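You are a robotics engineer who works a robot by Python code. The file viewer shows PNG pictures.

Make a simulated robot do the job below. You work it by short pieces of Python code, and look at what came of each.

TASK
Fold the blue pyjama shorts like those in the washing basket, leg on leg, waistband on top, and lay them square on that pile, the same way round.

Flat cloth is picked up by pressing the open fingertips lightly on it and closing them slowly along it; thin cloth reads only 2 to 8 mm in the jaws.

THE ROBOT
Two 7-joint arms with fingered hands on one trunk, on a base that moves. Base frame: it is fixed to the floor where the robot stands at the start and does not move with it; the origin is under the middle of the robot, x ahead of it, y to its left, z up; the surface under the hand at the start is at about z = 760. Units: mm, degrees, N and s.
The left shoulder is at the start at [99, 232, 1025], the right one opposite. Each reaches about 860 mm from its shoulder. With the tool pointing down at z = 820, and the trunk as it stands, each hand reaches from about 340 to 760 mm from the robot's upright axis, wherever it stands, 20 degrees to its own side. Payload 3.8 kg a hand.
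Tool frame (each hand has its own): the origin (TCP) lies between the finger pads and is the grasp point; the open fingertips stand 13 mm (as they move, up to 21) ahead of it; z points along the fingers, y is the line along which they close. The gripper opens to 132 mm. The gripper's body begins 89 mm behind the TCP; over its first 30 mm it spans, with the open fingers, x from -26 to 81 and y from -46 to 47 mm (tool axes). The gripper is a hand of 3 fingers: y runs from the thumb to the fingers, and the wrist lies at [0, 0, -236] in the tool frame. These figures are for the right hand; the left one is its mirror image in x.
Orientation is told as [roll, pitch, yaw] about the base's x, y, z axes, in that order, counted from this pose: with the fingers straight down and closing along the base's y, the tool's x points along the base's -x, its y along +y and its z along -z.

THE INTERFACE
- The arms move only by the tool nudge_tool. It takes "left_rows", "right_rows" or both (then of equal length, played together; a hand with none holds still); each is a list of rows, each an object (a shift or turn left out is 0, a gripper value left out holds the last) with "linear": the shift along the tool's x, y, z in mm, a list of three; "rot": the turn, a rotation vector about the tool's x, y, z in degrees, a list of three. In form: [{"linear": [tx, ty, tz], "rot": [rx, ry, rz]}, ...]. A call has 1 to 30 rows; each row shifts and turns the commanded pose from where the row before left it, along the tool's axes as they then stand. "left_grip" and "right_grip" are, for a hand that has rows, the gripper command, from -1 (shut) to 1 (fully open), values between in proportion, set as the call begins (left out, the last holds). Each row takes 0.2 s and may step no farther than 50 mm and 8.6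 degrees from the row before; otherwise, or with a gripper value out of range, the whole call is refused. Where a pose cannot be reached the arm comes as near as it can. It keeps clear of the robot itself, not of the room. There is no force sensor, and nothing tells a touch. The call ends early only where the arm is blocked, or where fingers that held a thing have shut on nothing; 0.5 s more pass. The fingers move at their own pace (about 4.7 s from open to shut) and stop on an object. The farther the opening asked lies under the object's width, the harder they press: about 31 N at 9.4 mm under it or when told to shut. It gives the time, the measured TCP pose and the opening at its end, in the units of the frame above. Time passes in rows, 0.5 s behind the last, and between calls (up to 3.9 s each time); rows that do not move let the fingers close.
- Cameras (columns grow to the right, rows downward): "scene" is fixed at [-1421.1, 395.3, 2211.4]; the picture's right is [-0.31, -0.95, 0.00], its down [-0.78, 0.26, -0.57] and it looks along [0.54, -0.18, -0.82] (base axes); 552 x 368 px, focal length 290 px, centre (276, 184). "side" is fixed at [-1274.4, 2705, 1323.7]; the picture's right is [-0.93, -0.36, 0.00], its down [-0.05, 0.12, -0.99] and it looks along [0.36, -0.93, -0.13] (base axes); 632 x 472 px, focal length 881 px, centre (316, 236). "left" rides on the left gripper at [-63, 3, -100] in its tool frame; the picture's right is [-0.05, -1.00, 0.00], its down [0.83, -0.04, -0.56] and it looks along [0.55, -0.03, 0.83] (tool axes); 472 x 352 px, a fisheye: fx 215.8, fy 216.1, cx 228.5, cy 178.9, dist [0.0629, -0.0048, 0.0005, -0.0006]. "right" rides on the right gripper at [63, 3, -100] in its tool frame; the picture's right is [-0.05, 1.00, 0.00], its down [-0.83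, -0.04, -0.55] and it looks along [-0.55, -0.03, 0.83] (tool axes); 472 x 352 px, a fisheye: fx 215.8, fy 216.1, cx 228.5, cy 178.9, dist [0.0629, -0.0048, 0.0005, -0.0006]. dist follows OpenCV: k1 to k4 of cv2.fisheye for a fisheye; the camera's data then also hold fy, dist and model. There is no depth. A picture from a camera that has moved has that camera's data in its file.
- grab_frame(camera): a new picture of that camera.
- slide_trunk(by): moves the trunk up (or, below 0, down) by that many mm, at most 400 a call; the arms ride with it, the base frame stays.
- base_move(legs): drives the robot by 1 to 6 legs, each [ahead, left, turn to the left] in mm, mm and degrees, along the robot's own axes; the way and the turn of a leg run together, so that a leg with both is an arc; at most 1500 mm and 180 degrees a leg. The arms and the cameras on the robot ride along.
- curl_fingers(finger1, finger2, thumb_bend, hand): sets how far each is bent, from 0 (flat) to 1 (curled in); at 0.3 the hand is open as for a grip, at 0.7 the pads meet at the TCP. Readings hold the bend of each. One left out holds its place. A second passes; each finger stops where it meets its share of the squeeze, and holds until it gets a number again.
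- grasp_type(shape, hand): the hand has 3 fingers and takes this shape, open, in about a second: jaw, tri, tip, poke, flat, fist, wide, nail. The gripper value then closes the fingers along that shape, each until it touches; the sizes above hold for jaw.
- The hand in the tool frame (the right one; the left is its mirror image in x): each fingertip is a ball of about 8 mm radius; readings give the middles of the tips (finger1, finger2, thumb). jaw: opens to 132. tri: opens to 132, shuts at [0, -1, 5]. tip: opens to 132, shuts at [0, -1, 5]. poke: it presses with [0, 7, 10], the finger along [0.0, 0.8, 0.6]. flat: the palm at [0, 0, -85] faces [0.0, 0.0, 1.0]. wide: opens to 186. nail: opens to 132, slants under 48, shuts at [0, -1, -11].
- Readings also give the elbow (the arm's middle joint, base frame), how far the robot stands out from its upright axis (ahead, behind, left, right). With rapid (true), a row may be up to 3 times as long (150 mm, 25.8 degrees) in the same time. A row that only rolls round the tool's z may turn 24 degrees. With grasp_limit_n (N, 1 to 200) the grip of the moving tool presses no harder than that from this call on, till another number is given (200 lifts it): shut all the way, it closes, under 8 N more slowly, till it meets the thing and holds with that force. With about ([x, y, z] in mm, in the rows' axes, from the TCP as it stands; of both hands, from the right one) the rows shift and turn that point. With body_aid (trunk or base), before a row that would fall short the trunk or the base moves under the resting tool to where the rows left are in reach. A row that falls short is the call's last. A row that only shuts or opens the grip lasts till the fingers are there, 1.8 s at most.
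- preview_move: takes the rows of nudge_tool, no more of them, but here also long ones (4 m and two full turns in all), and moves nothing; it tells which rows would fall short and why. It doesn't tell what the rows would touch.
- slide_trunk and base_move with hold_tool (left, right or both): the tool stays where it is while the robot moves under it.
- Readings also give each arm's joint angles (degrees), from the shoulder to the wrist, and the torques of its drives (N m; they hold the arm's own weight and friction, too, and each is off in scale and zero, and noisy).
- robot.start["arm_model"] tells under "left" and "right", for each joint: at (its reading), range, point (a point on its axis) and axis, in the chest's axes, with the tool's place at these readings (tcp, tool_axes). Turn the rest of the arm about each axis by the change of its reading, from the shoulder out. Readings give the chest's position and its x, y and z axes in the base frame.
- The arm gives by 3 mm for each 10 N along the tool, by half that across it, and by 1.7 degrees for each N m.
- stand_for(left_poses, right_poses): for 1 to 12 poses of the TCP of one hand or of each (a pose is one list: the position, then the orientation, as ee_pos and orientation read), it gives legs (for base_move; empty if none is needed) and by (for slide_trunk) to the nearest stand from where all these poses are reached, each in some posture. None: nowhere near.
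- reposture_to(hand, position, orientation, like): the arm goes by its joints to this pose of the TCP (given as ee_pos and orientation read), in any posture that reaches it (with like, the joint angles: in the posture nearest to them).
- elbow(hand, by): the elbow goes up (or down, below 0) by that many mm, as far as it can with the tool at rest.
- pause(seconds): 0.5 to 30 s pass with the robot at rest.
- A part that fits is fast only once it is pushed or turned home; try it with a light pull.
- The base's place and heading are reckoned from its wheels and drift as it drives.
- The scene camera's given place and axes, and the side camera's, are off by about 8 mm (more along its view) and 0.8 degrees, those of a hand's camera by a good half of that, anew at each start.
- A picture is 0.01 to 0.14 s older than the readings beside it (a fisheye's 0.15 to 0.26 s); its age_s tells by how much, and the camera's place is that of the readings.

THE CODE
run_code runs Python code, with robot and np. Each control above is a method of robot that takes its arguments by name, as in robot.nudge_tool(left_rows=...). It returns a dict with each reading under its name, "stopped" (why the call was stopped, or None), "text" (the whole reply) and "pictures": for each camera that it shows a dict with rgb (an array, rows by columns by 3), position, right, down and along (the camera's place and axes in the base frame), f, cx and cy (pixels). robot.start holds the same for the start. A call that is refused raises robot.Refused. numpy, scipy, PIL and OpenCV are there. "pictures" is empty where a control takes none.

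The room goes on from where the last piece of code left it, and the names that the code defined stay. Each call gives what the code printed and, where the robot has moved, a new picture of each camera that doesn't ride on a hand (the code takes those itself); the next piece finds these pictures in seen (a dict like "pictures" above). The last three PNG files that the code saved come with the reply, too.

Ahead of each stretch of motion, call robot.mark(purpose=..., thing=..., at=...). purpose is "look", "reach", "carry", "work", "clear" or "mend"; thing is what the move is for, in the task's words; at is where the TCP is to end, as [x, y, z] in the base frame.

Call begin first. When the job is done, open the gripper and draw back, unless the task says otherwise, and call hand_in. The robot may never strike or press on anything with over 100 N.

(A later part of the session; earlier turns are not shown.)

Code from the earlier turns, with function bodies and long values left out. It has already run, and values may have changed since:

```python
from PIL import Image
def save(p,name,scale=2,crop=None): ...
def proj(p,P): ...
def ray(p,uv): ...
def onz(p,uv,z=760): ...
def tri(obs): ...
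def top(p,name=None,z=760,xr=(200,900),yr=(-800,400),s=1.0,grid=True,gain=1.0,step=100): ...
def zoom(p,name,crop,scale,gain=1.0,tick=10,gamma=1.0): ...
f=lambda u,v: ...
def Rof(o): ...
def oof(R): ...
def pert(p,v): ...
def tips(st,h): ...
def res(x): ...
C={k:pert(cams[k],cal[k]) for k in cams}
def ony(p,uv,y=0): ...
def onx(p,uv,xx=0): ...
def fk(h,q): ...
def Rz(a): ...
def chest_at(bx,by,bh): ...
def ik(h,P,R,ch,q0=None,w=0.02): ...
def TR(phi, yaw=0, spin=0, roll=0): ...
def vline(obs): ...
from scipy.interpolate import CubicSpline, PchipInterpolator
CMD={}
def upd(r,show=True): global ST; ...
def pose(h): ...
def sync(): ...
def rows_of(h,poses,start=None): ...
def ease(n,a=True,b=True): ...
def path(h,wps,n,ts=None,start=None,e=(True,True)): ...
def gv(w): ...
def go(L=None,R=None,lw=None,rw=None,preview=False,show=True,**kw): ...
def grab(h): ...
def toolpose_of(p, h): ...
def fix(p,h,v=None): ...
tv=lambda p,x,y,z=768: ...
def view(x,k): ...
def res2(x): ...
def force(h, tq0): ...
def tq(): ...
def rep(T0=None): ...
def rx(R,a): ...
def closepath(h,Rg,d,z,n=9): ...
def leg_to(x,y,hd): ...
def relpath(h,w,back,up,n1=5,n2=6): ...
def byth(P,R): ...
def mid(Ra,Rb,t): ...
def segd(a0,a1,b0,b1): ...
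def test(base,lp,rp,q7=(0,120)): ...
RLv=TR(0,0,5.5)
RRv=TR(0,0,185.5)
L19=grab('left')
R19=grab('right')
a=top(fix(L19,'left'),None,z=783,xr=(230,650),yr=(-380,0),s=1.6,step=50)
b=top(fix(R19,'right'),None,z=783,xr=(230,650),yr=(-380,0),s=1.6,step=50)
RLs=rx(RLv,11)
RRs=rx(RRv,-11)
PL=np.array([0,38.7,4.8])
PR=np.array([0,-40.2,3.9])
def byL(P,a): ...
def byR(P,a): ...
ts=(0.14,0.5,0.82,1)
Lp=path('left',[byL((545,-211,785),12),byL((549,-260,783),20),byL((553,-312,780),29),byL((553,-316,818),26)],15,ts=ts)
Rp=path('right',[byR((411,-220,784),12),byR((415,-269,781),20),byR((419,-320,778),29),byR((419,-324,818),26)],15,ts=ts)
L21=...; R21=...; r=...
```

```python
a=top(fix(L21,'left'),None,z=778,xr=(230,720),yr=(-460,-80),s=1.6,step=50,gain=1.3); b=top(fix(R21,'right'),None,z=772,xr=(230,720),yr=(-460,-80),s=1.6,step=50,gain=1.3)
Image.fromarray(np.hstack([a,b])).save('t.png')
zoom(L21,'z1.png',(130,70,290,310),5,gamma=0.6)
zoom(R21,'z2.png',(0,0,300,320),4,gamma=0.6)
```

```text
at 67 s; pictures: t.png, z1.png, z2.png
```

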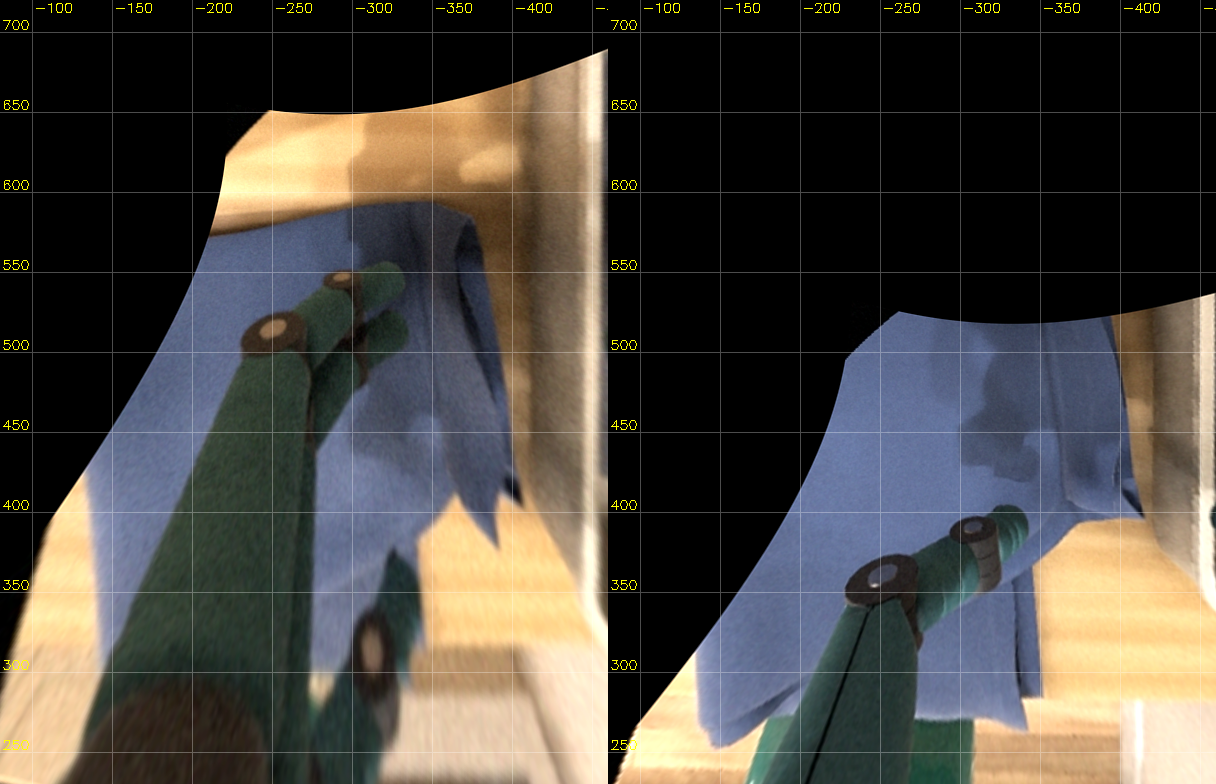

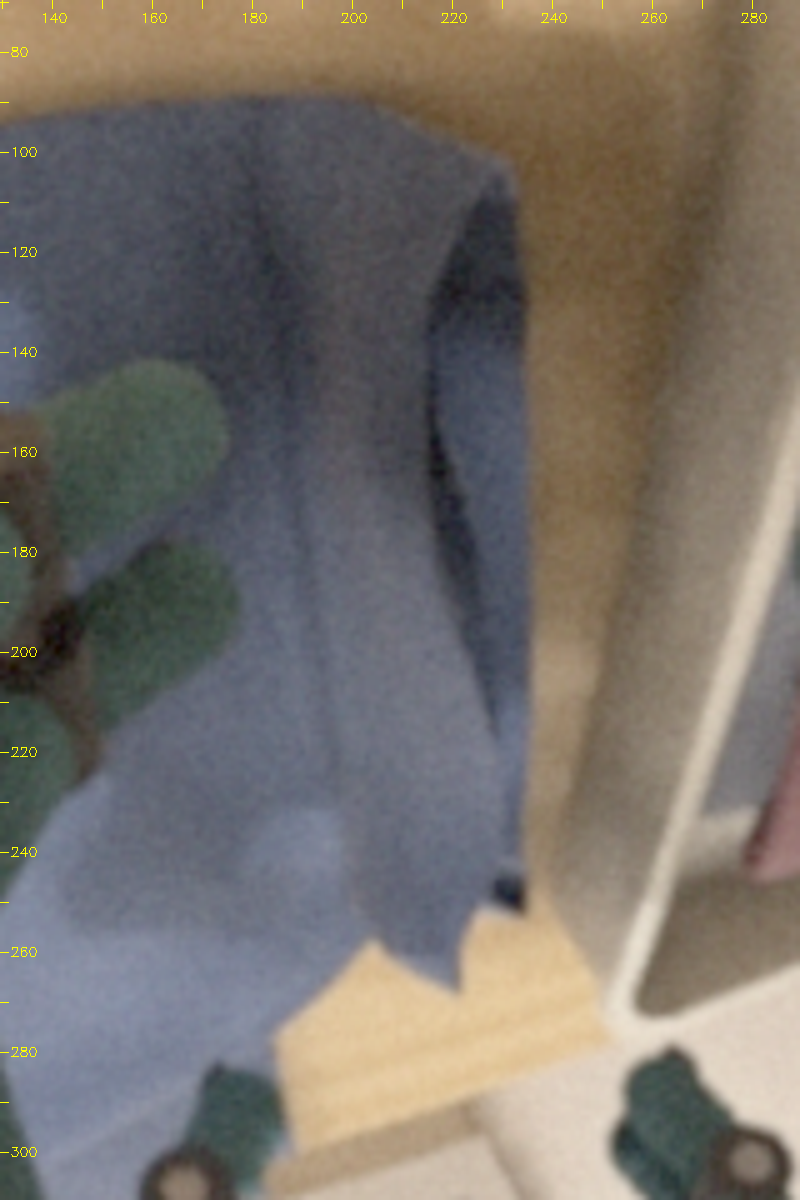

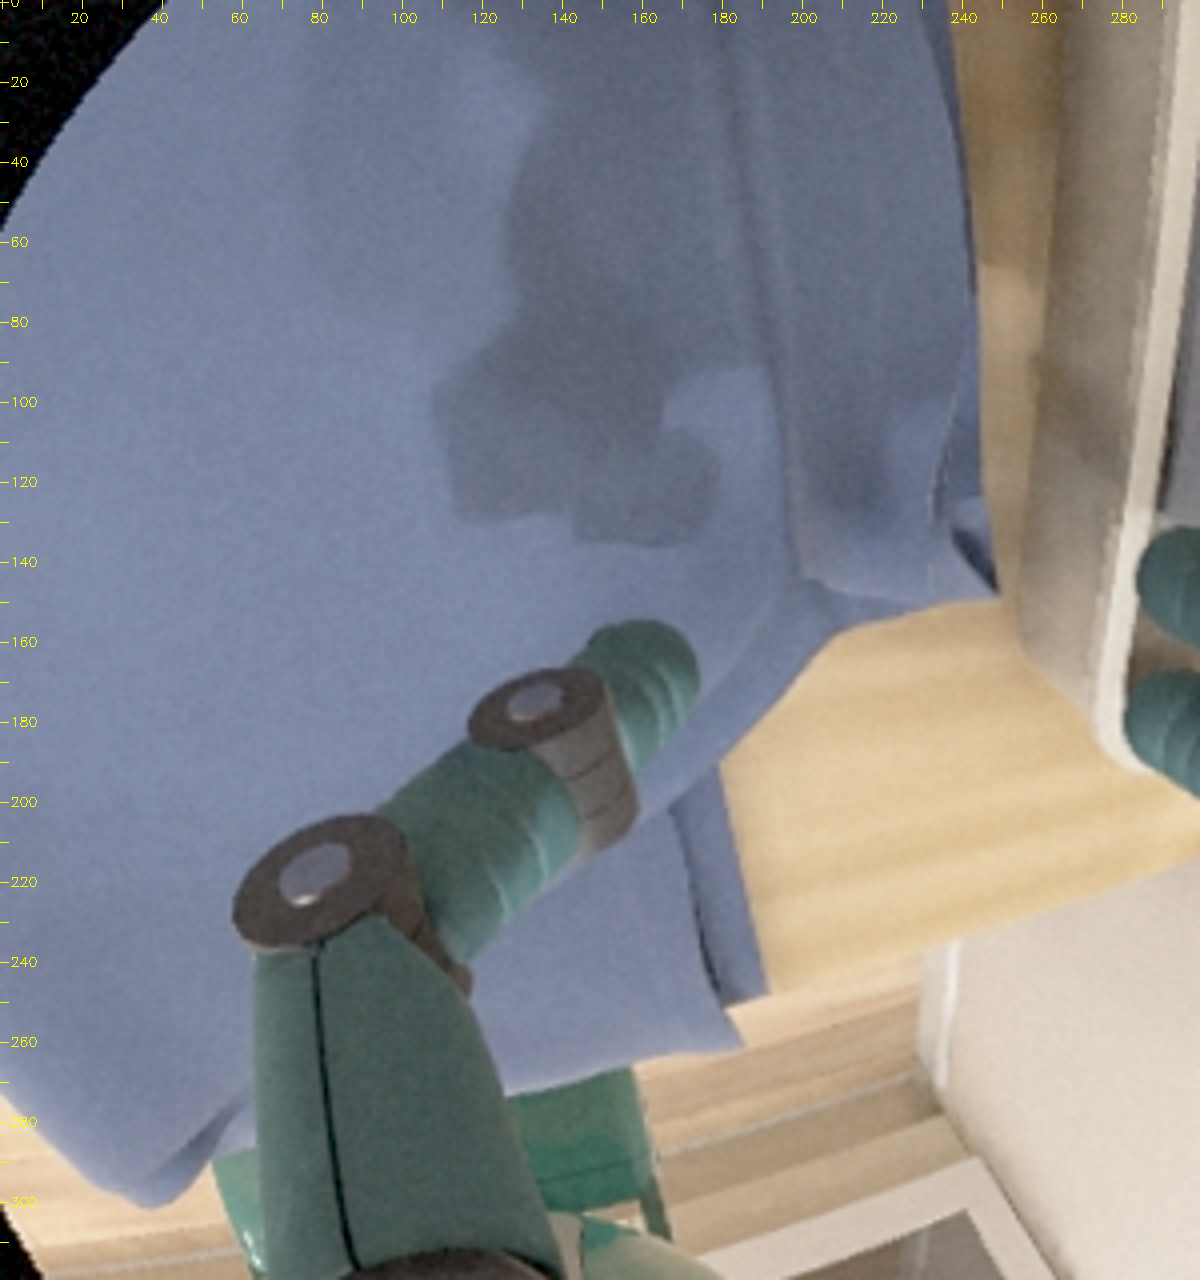

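```python
Lp=path('left',[((545,-305,852),rx(RLv,15)),((520,-222,832),RLv)],8,ts=(0.4,1))
Rp=path('right',[((408,-316,852),rx(RRv,-15)),((375,-236,832),RRv)],8,ts=(0.4,1))
r=go(Lp,Rp,preview=True)
if 'every row is in reach' in r['text']:
    robot.mark(purpose='reach',thing='blue pyjama shorts (folded)',at=[520,-222,786])
    r=go(Lp,Rp,lw=80,rw=80); T0=tq()
    L22=grab('left'); R22=grab('right'); save(L22,'l.png',2); save(R22,'r.png',2)
    a=top(fix(L22,'left'),None,z=780,xr=(230,650),yr=(-450,-70),s=1.6,step=50,gain=1.2); b=top(fix(R22,'right'),None,z=778,xr=(230,650),yr=(-450,-70),s=1.6,step=50,gain=1.2)
    Image.fromarray(np.hstack([a,b])).save('t.png')
```

```text
left_rows max 22.5 4.2
right_rows max 22.5 4.2
every row is in reach
left fingertips at the last pose, as now bent (base frame): [[529.0, -183.0, 827.0], [505.0, -185.0, 827.0], [525.0, -264.0, 828.0]]
right fingertips at the last pose, as now bent (base frame): [[391.0, -275.0, 826.0], [367.0, -277.0, 826.0], [372.0, -197.0, 827.0]]
t 69.1 stopped None
  left [520.7, -222.8, 831.7] [-0.2, 0.1, 5.7] w 79.5 q [128.6, 30.3, -79.7, 78.3, -80.9, 88.9, -8.5] tq [18.11, 2.8, 6.69, -0.97, -0.13, 0.04, 0.08]
  right [376.0, -237.3, 832.0] [-0.1, 0.1, -174.6] w 78.6 q [129.7, 61.1, -82.5, 129.6, -77.7, 81.6, 0.5] tq [10.85, 1.7, 4.75, -0.83, -0.3, -0.24, -0.07]
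  base [0.9, -159.5, -0.2] chest [52.8, -156.6, 1013.0]
at 69 s; pictures: scene, side, l.png, r.png, t.png
```

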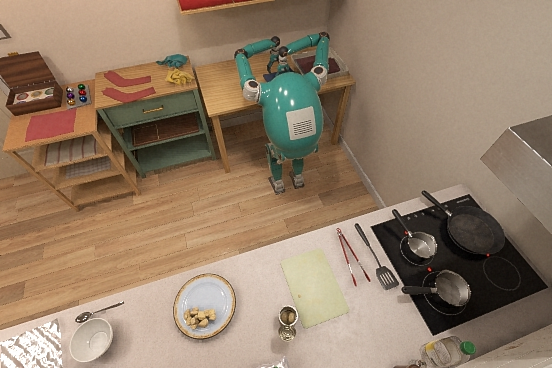

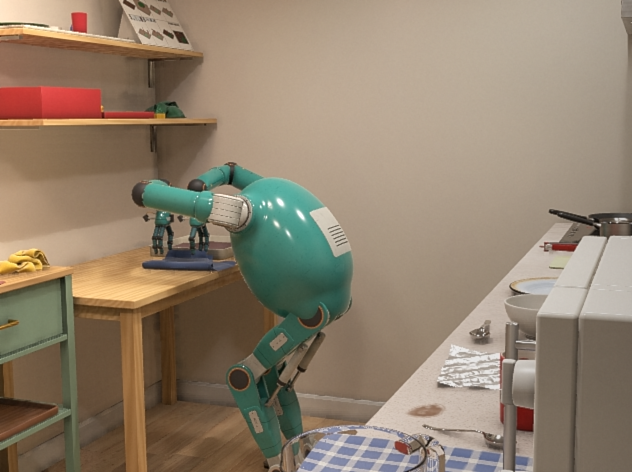

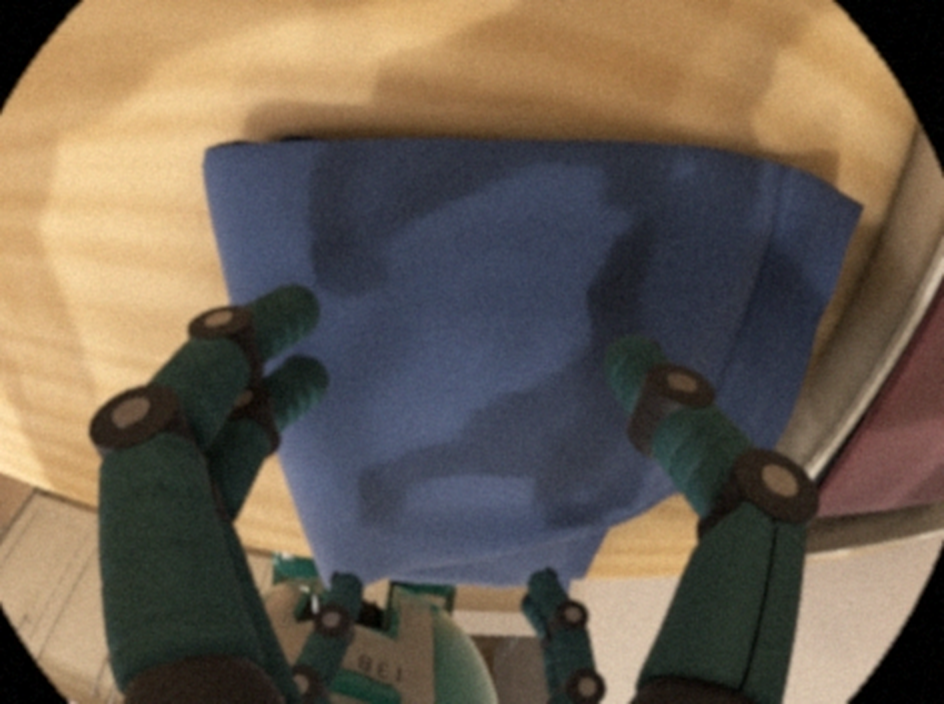

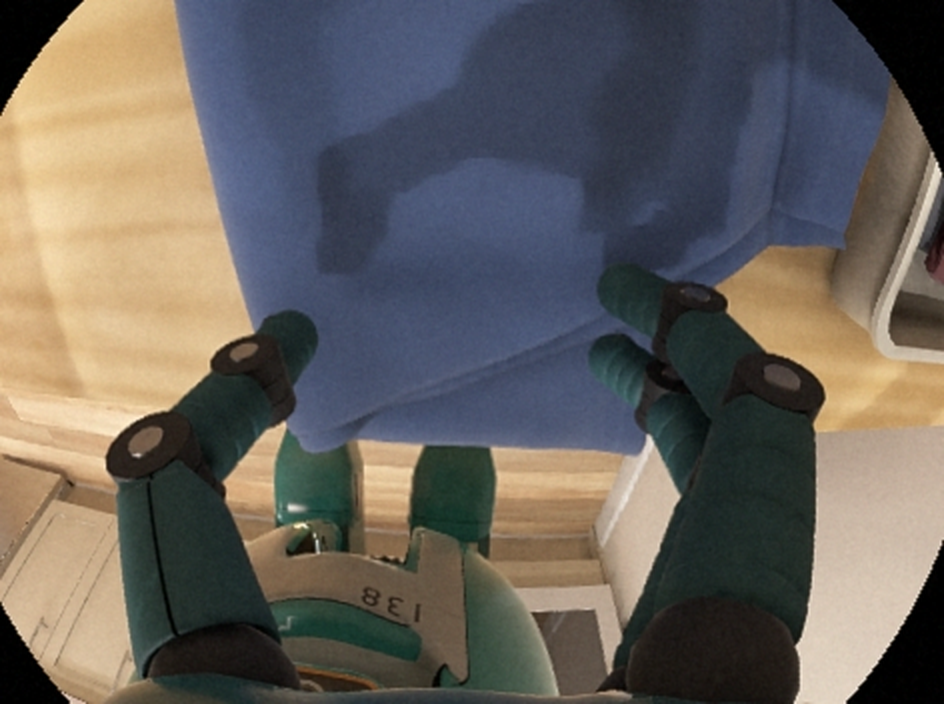

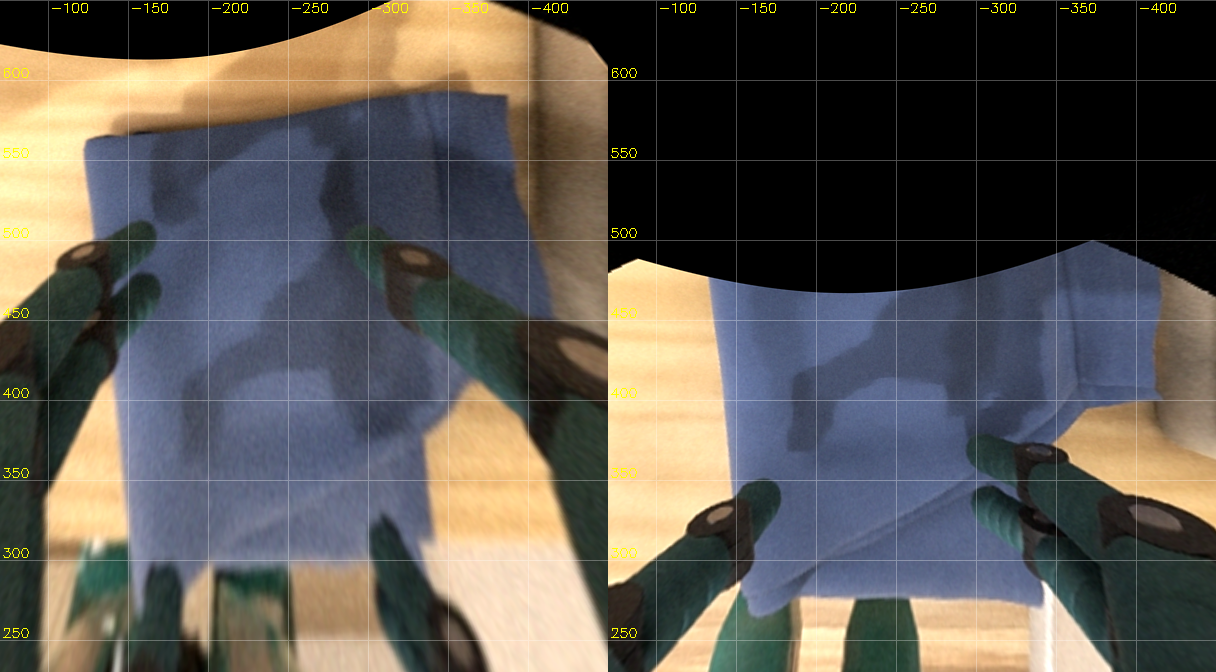

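```python
RLp=rx(TR(0,0,6),-0.4); RRp=rx(TR(0,0,186),-0.7)
r=go(path('left',[((528,-234,782),RLp)],6),path('right',[((387,-248,782),RRp)],6)); rep(T0)
```

```text
t 70.6 stopped None
  left [528.1, -234.5, 783.5] [0.4, -0.1, 5.7] w 80.0 q [125.1, 26.2, -82.1, 74.0, -84.3, 85.6, -9.7] tq [18.06, 3.37, 6.04, -1.13, -0.2, -0.06, 0.05]
  right [386.5, -248.4, 782.9] [0.3, -0.1, -174.1] w 78.0 q [123.6, 61.0, -85.9, 129.1, -85.5, 79.0, -1.4] tq [10.56, 1.9, 3.56, -0.99, -0.46, 0.13, -0.09]
  base [0.8, -159.4, -0.2] chest [51.8, -156.3, 1013.3]
left err [ 0.1 -0.5  1.5] F [-0.73 -0.78  0.45] tips [[-12.4, 47.6, 5.2], [12.4, 48.4, 4.9], [0.2, -48.6, 3.8]] [0.46, 0.46, 0.46] w 80.0
right err [-0.5 -0.4  0.9] F [-0.72  1.5   1.95] tips [[12.3, 47.0, 4.8], [-11.6, 48.4, 4.2], [0.2, -49.5, 3.9]] [0.46, 0.46, 0.46] w 78.0
at 71 s; pictures: scene, side
```

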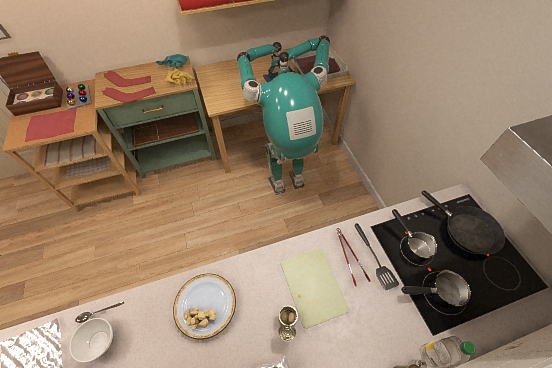

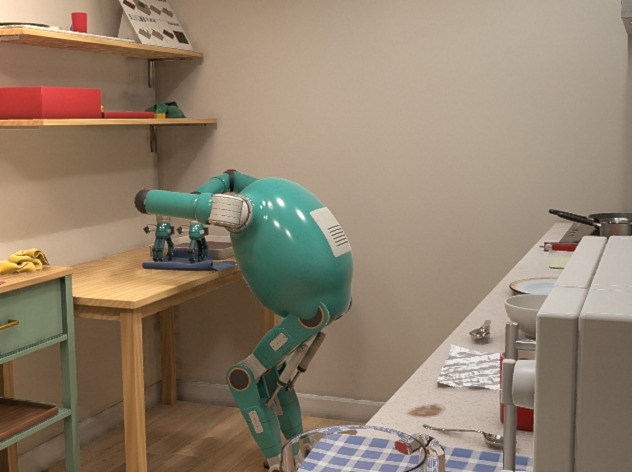

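```python
M0=np.array([457.5,-241.,0]); n=22; s=ease(n)
fx=PchipInterpolator([0,.25,.5,.75,1],[457.5,452,430,392,341]); fy=PchipInterpolator([0,.15,.35,.65,1],[-241,-214,-190,-176,-174])
Lp=[];Rp=[]
for u in s:
    ang=85*np.clip((u-0.04)/0.96,0,1); M=np.array([fx(u),fy(u),0])
    for h,out in(('left',Lp),('right',Rp)):
        p,R=CMD[h]; q=M+Rz(ang)@(p-M0); q[2]=780.5; out.append((q,Rz(ang)@R))
print(Lp[-1][0],Rp[-1][0])
r=go(Lp,Rp,preview=True)
if 'every row is in reach' in r['text']:
    robot.mark(purpose='carry',thing='blue pyjama shorts (turn them the way the pile lies)',at=[float(v) for v in Lp[-1][0]])
    r=go(Lp,Rp); rep()
    L23=grab('left'); R23=grab('right'); save(L23,'l.png',2); save(R23,'r.png',2)
    a=top(fix(L23,'left'),None,z=778,xr=(180,560),yr=(-420,40),s=1.35,step=50,gain=1.2); b=top(fix(R23,'right'),None,z=778,xr=(180,560),yr=(-420,40),s=1.35,step=50,gain=1.2)
    Image.fromarray(np.hstack([a,b])).save('t.png')
```

```text
[ 340.17 -103.16  780.5 ] [ 341.83 -244.84  780.5 ]
left_rows max 15.3 5.3
right_rows max 4.6 5.3
every row is in reach
left fingertips at the last pose, as now bent (base frame): [[293.0, -93.0, 776.0], [293.0, -117.0, 775.0], [390.0, -103.0, 776.0]]
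right fingertips at the last pose, as now bent (base frame): [[390.0, -233.0, 774.0], [390.0, -257.0, 774.0], [293.0, -247.0, 775.0]]
t 76.6 stopped None
  left [342.6, -105.0, 782.5] [0.1, 0.3, 91.0] w 80.3 q [124.8, 52.6, -84.7, 132.8, -86.4, 78.9, 108.0] tq [11.79, 1.76, 4.53, 0.45, 0.67, -0.11, -0.02]
  right [343.8, -245.6, 782.0] [1.0, 0.2, -89.0] w 61.2 q [123.3, 60.1, -84.9, 137.8, -88.1, 79.0, -76.4] tq [8.4, 1.74, 2.09, 0.57, 0.3, -0.06, -0.08]
  base [0.9, -159.4, -0.2] chest [52.4, -156.2, 1013.3]
left err [ 2.43 -1.84  2.  ] F None tips [[-12.4, 47.6, 5.2], [12.4, 48.4, 4.9], [-0.4, -49.2, 5.1]] [0.46, 0.46, 0.46] w 80.3
right err [ 1.97 -0.76  1.5 ] F None tips [[12.1, 39.2, 5.6], [-12.5, 39.9, 5.9], [0.3, -38.1, 4.4]] [0.5, 0.5, 0.52] w 61.2
at 77 s; pictures: scene, side, l.png, r.png, t.png
```

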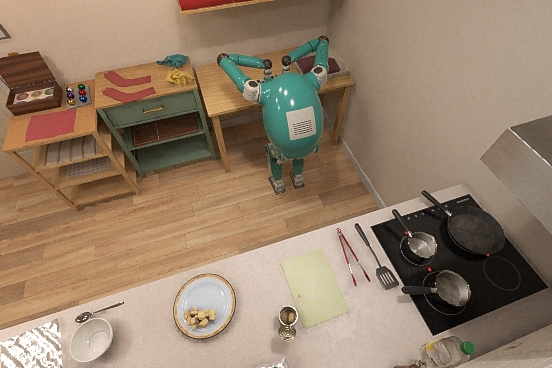

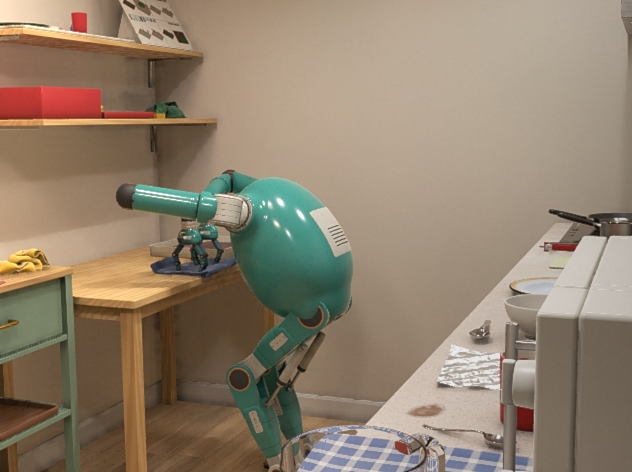

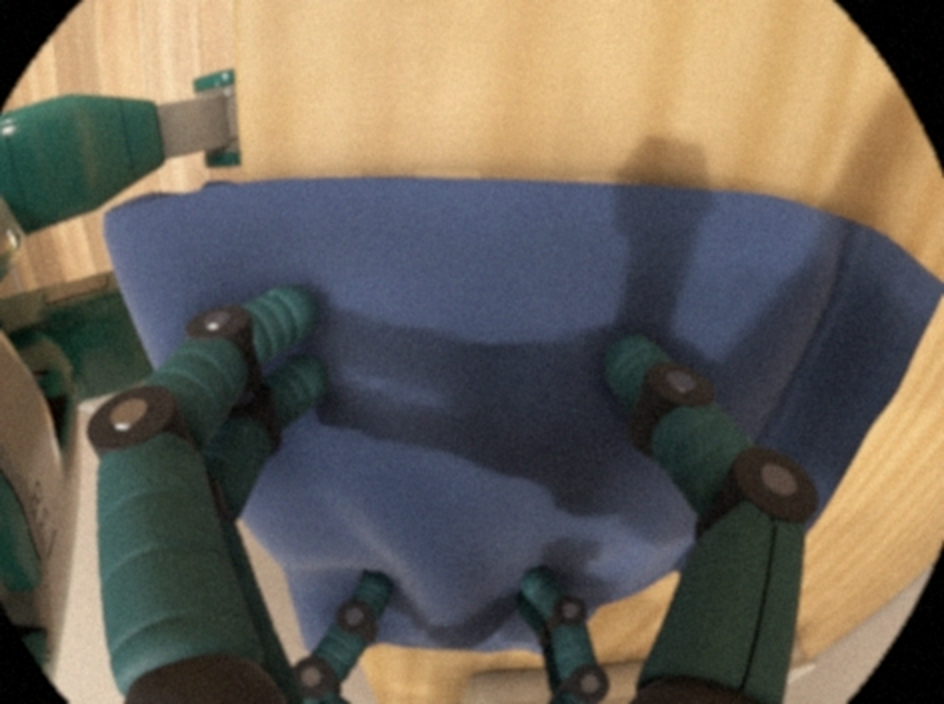

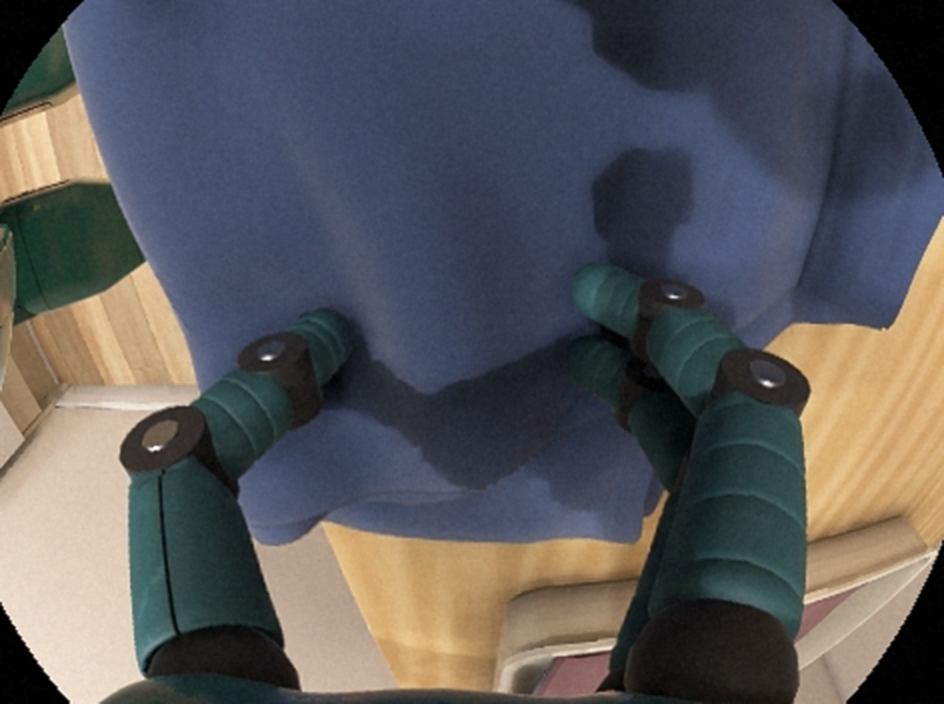

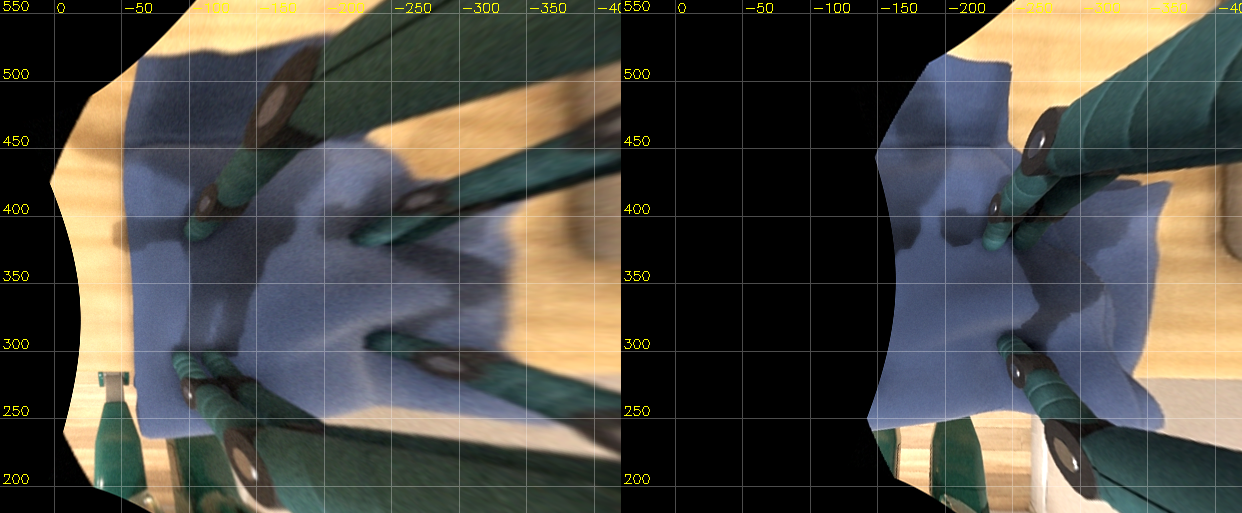

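```python
pl,Rl=CMD['left']; pr,Rr=CMD['right']
robot.mark(purpose='mend',thing='blue pyjama shorts (small ridge)',at=[float(v) for v in pr])
r=go(None,[(pr+[0,0,0.2*i],Rr) for i in range(1,5)],rw=84); rep()
R24=grab('right'); save(R24,'r.png',2); L24=grab('left'); save(L24,'l.png',2)
```

```text
t 79.2 stopped None
  left [341.9, -105.0, 782.2] [0.3, 0.3, 91.0] w 80.0 q [124.8, 52.5, -84.7, 132.8, -86.3, 78.9, 107.9] tq [12.19, 2.2, 4.25, 0.25, 0.39, 0.07, 0.07]
  right [342.2, -245.7, 782.0] [0.8, 0.1, -89.0] w 84.1 q [123.4, 60.1, -84.8, 137.9, -87.9, 79.0, -76.4] tq [8.93, 1.54, 2.78, -0.17, -0.35, -0.14, 0.01]
  base [0.9, -159.5, -0.2] chest [52.3, -156.3, 1013.3]
left err [ 1.73 -1.84  1.7 ] F None tips [[-12.4, 47.6, 5.2], [11.7, 48.6, 5.6], [0.1, -49.1, 3.2]] [0.46, 0.45, 0.46] w 80.0
right err [ 0.37 -0.86  0.7 ] F None tips [[12.3, 50.1, 5.5], [-12.4, 50.1, 5.6], [0.6, -50.1, 4.2]] [0.45, 0.45, 0.45] w 84.1
at 80 s; pictures: scene, side, r.png, l.png
```

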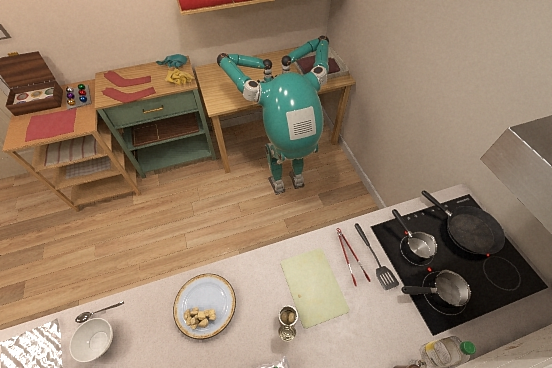

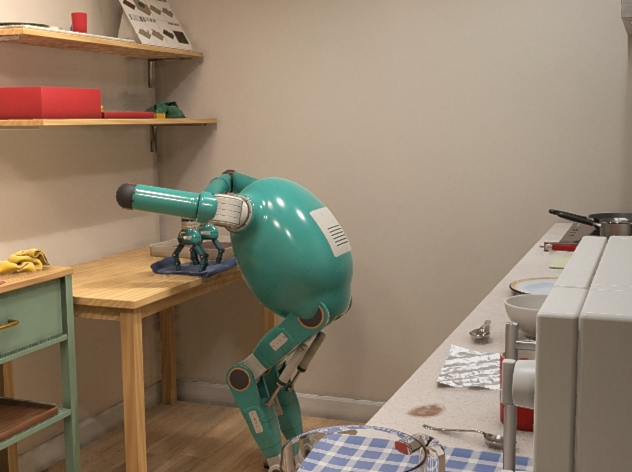

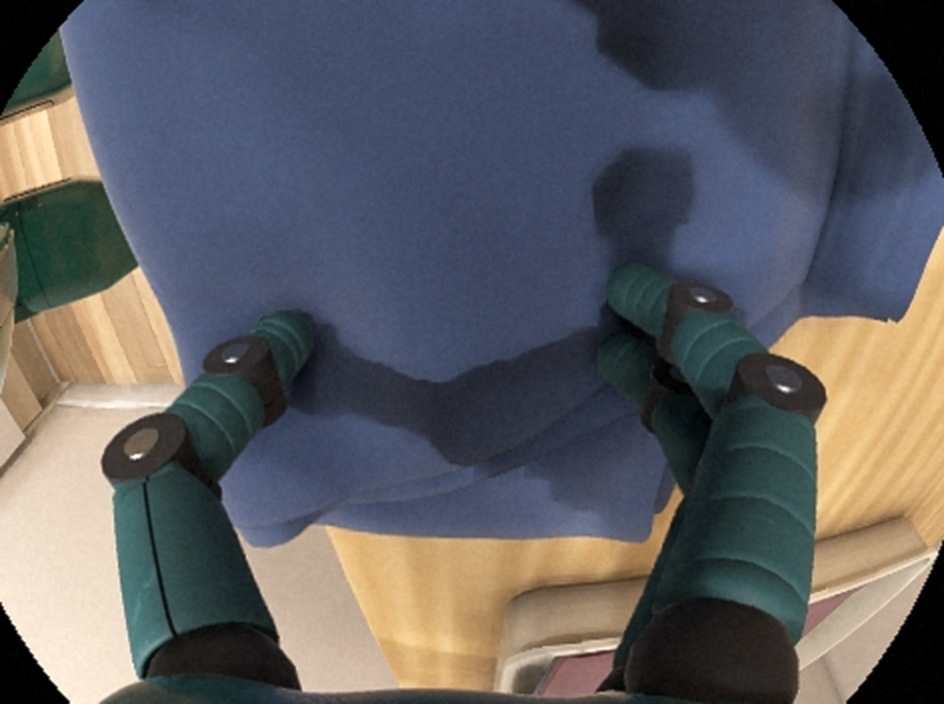

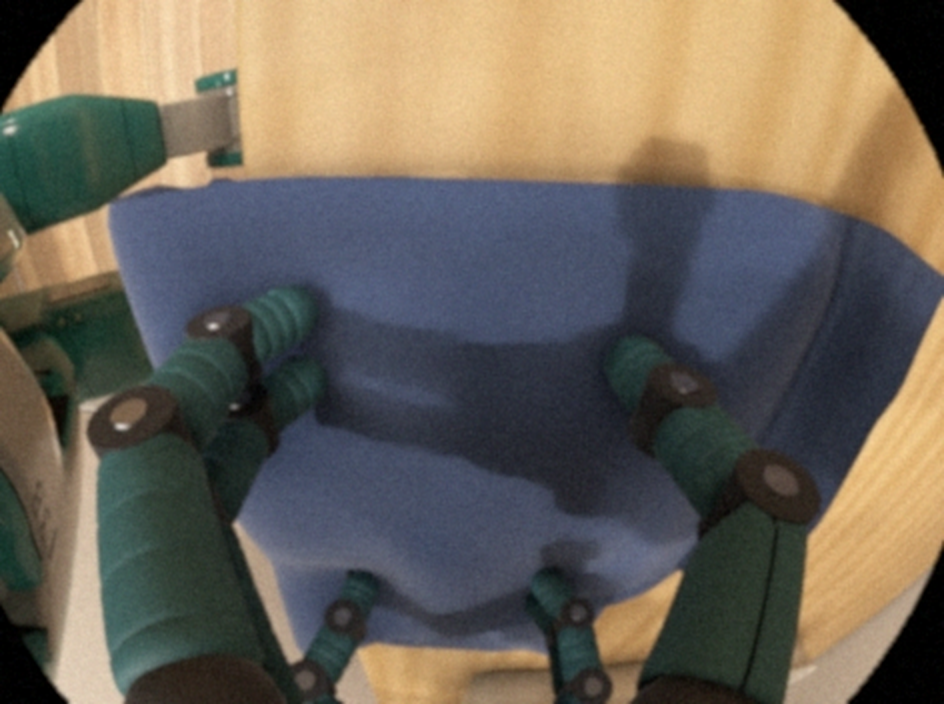

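```python
def TL(phi,yaw=1): return TR(phi,yaw,90)
def TRr(phi,yaw=1): return TR(phi,yaw,-90)
for base in [(-260,-190,0),(-300,-190,0),(-260,-160,-8)]:
    print('clamp',base); test(base,((264,-95,776),TL(45)),((264,-300,776),TRr(45)),(110,-80))
    print('lift',base); test(base,((440,-95,1060),TL(45)),((440,-300,1060),TRr(45)),(110,-80))
for base in [(-20,-200,-30),(-20,-250,-25),(0,-200,-35)]:
    print('start',base); test(base,((645,-490,1025),TL(50)),((645,-695,1025),TRr(50)),(100,-140))
    print('end',base); test(base,((430,-490,815),TL(30)),((430,-695,815),TRr(30)),(100,-140))
L21c=fix(L21,'left'); R21c=fix(R21,'right')
print('wall',[ony(C['S'],(355,81),y) for y in(-820,)])
a=top(L21c,None,z=797,xr=(320,760),yr=(-850,-380),s=1.3,step=50,gain=1.3); b=top(R21c,None,z=797,xr=(320,760),yr=(-850,-380),s=1.3,step=50,gain=1.3)
Image.fromarray(np.hstack([a,b])).save('t.png')
```

```text
clamp (-260, -190, 0)
   left [ 123.   56. -100.  133. -142.   84.  116.] 0.0 [ 134.  175. 1059.]
   right [ 119.   61.  -98.  135. -144.   83.  -69.] 0.0 [ 122. -582. 1049.]
   fore-fore 205.0 lfore-rhand 205.0 rfore-lhand 205.0
lift (-260, -190, 0)
   left [ 148.   56.  -90.   85. -102.   74.   65.] 0.0 [ 103.  144. 1184.]
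   right [ 147.   59.  -90.   86. -101.   73. -118.] 0.0 [  98. -541. 1181.]
   fore-fore 205.0 lfore-rhand 205.0 rfore-lhand 205.0
clamp (-300, -190, 0)
   left [ 123.   57. -100.  125. -141.   78.  111.] 0.0 [  93.  177. 1061.]
   right [ 119.   61.  -97.  127. -143.   77.  -74.] 0.0 [  82. -581. 1051.]
   fore-fore 205.0 lfore-rhand 205.0 rfore-lhand 205.0
lift (-300, -190, 0)
   left [ 147.   51.  -92.   73. -100.   71.   58.] 0.0 [  74.  120. 1179.]
   right [ 146.   54.  -91.   75.  -99.   69. -125.] 0.0 [  70. -517. 1176.]
   fore-fore 205.0 lfore-rhand 205.0 rfore-lhand 205.0
clamp (-260, -160, -8)
   left [ 122.   60. -101.  137. -141.   90.  122.] 0.0 [ 174.  166. 1060.]
   right [ 120.   57.  -97.  130. -144.   77.  -75.] 0.0 [  77. -583. 1047.]
   fore-fore 205.0 lfore-rhand 205.0 rfore-lhand 205.0
lift (-260, -160, -8)
   left [ 148.   64.  -91.   92. -104.   79.   70.] 0.0 [ 134.  163. 1182.]
   right [ 147.   50.  -89.   78.  -98.   68. -125.] 0.0 [  68. -516. 1180.]
   fore-fore 205.0 lfore-rhand 205.0 rfore-lhand 205.0
start (-20, -200, -30)
   left [ 150.   36. -102.   68. -106.   86.   92.] 0.0 [ 425. -197. 1181.]
   right [ 131.   51.  -77.   57.  -90.   50. -169.] 14.1 [ 163. -681. 1104.]
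   fore-fore 205.0 lfore-rhand 205.0 rfore-lhand 205.0
end (-20, -200, -30)
   left [137.  29. -96.  95. -99.  88. 127.] 0.0 [ 435. -234. 1108.]
   right [ 119.   79.  -89.  102.  -93.   50. -157.] 0.0 [  25. -763. 1074.]
   fore-fore 205.0 lfore-rhand 205.0 rfore-lhand 205.0
start (-20, -250, -25)
   left [ 150.   38. -100.   75. -107.   86.   93.] 0.0 [ 425. -197. 1186.]
   right [ 133.   58.  -83.   67.  -87.   51. -164.] 0.0 [ 173. -738. 1121.]
   fore-fore 205.0 lfore-rhand 205.0 rfore-lhand 205.0
end (-20, -250, -25)
   left [ 137.   30.  -95.  102. -101.   89.  128.] 0.0 [ 440. -237. 1110.]
   right [ 119.   84.  -89.  113. -100.   52. -144.] 0.0 [  44. -814. 1080.]
   fore-fore 205.0 lfore-rhand 205.0 rfore-lhand 205.0
start (0, -200, -35)
   left [ 150.   44. -101.   79. -107.   91.   98.] 0.0 [ 465. -194. 1188.]
   right [ 131.   46.  -77.   56.  -90.   50. -169.] 15.7 [ 162. -677. 1105.]
   fore-fore 205.0 lfore-rhand 205.0 rfore-lhand 205.0
end (0, -200, -35)
   left [137.  34. -96. 102. -99.  91. 133.] 0.0 [ 466. -252. 1110.]
   right [ 119.   73.  -88.  101.  -93.   51. -158.] 0.0 [  24. -760. 1070.]
   fore-fore 205.0 lfore-rhand 205.0 rfore-lhand 205.0
wall [array([ 282.84, -820.  ,  755.93])]
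at 80 s; pictures: t.png
```

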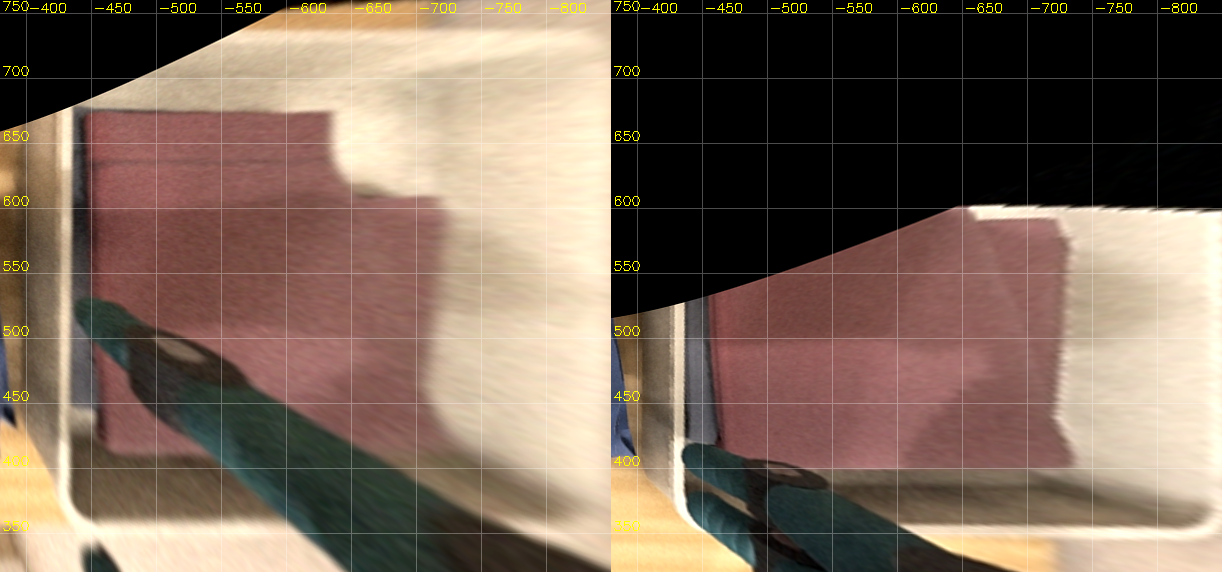

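```python
V91=TR(0,0,91)
pl,Rl=CMD['left']; pr,Rr=CMD['right']
zs=[792,810,826,836,842,845,846,846,846,846,846,846]
fr=[0,0,0.05,0.15,0.275,0.4,0.525,0.65,0.775,0.88,0.96,1]
Lp=[(np.array([pl[0],pl[1]+8*u,z]),Rl) for z,u in zip(zs,fr)]
Rp=[(np.array([pr[0],pr[1]-55*u,z]),Rr@Rz(180*u)) for z,u in zip(zs,fr)]
print(oof(Rp[5][1]),oof(Rp[-1][1]))
r=go(Lp,Rp,preview=True)
if 'every row is in reach' in r['text']:
    robot.mark(purpose='reach',thing='blue pyjama shorts (overhanging fold)',at=[264,-95,776])
    r=go(Lp,Rp,lw=70,rw=70)
    L25=grab('left'); R25=grab('right'); save(L25,'l.png',2); save(R25,'r.png',2)
    a=top(fix(L25,'left'),None,z=780,xr=(180,560),yr=(-420,40),s=1.35,step=50,gain=1.2); b=top(fix(R25,'right'),None,z=780,xr=(180,560),yr=(-420,40),s=1.35,step=50,gain=1.2)
    Image.fromarray(np.hstack([a,b])).save('t.png')
    if not r['stopped']:
        r=upd(robot.base_move(legs=[leg_to(-285,-160,-0.2)])); sync()
```

```text
[   0.22    0.67 -161.  ] [-0.7  0.  91. ]
left_rows max 18.0 0.0
right_rows max 18.0 22.5
every row is in reach
left fingertips at the last pose, as now bent (base frame): [[293.0, -85.0, 841.0], [293.0, -109.0, 841.0], [390.0, -95.0, 842.0]]
right fingertips at the last pose, as now bent (base frame): [[297.0, -314.0, 839.0], [297.0, -290.0, 839.0], [387.0, -300.0, 841.0]]
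Traceback (most recent call last):
  File "code48", line 12, in <module>
    r=go(Lp,Rp,lw=70,rw=70)
  File "code10", line 45, in go
    r=robot.nudge_tool(**a); upd(r,show)
Refused: row 3 steps farther than a row can; nothing moved
at 80 s; pictures: scene, side
```

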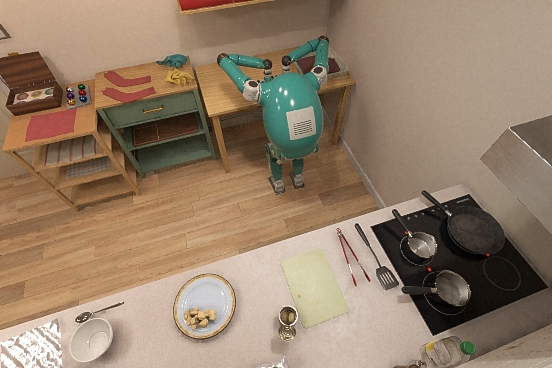

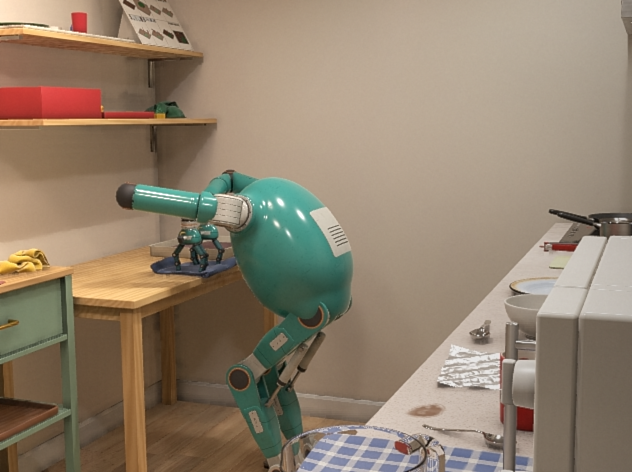

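```python
zs=[790,804,818,829,837,842,845,846,846]
an=[0,0,7,15.4,23.8,32.2,40.6,49,56]
Lp=[(np.array([pl[0],pl[1]+8*a/56,z]),Rl) for z,a in zip(zs,an)]
Rp=[(np.array([pr[0],pr[1]-55*a/56,z]),Rr@Rz(a)) for z,a in zip(zs,an)]
robot.mark(purpose='reach',thing='blue pyjama shorts (overhanging fold)',at=[264,-95,776])
r=go(Lp,Rp,lw=70,rw=70)
L25=grab('left'); R25=grab('right'); save(L25,'l.png',2); save(R25,'r.png',2)
a=top(fix(L25,'left'),None,z=780,xr=(180,560),yr=(-420,40),s=1.35,step=50,gain=1.2); b=top(fix(R25,'right'),None,z=780,xr=(180,560),yr=(-420,40),s=1.35,step=50,gain=1.2)
Image.fromarray(np.hstack([a,b])).save('t.png')
if not r['stopped']:
    r=upd(robot.base_move(legs=[leg_to(-295,-175,-0.2)])); sync()
```

```text
t 82.2 stopped None
  left [340.7, -96.4, 845.6] [0.3, 0.2, 90.9] w 69.3 q [130.5, 56.8, -77.9, 132.8, -75.1, 83.5, 105.0] tq [13.47, 2.22, 6.1, -1.31, 0.09, 0.1, 0.03]
  right [341.8, -301.1, 844.9] [0.6, 0.6, -145.0] w 69.9 q [131.5, 75.4, -82.2, 141.4, -74.7, 81.5, -31.3] tq [8.61, 0.38, 3.76, -1.72, -0.27, -0.1, -0.06]
  base [0.9, -159.5, -0.2] chest [52.8, -156.5, 1012.6]
t 84.5 stopped None
  left [49.6, -113.0, 846.0] [0.3, 0.2, 90.8] w 69.3 q [130.5, 56.8, -77.9, 132.8, -75.1, 83.5, 105.0] tq [13.55, 2.22, 6.12, -1.17, 0.03, 0.11, 0.12]
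  right [50.9, -317.4, 845.3] [0.6, 0.6, -144.8] w 69.9 q [131.5, 75.3, -82.2, 141.4, -74.7, 81.5, -31.5] tq [8.67, 0.55, 3.71, -1.49, -0.27, -0.13, 0.02]
  base [-289.4, -170.9, 0.0] chest [-238.3, -173.1, 1012.6]
at 84 s; pictures: scene, side, l.png, r.png, t.png
```

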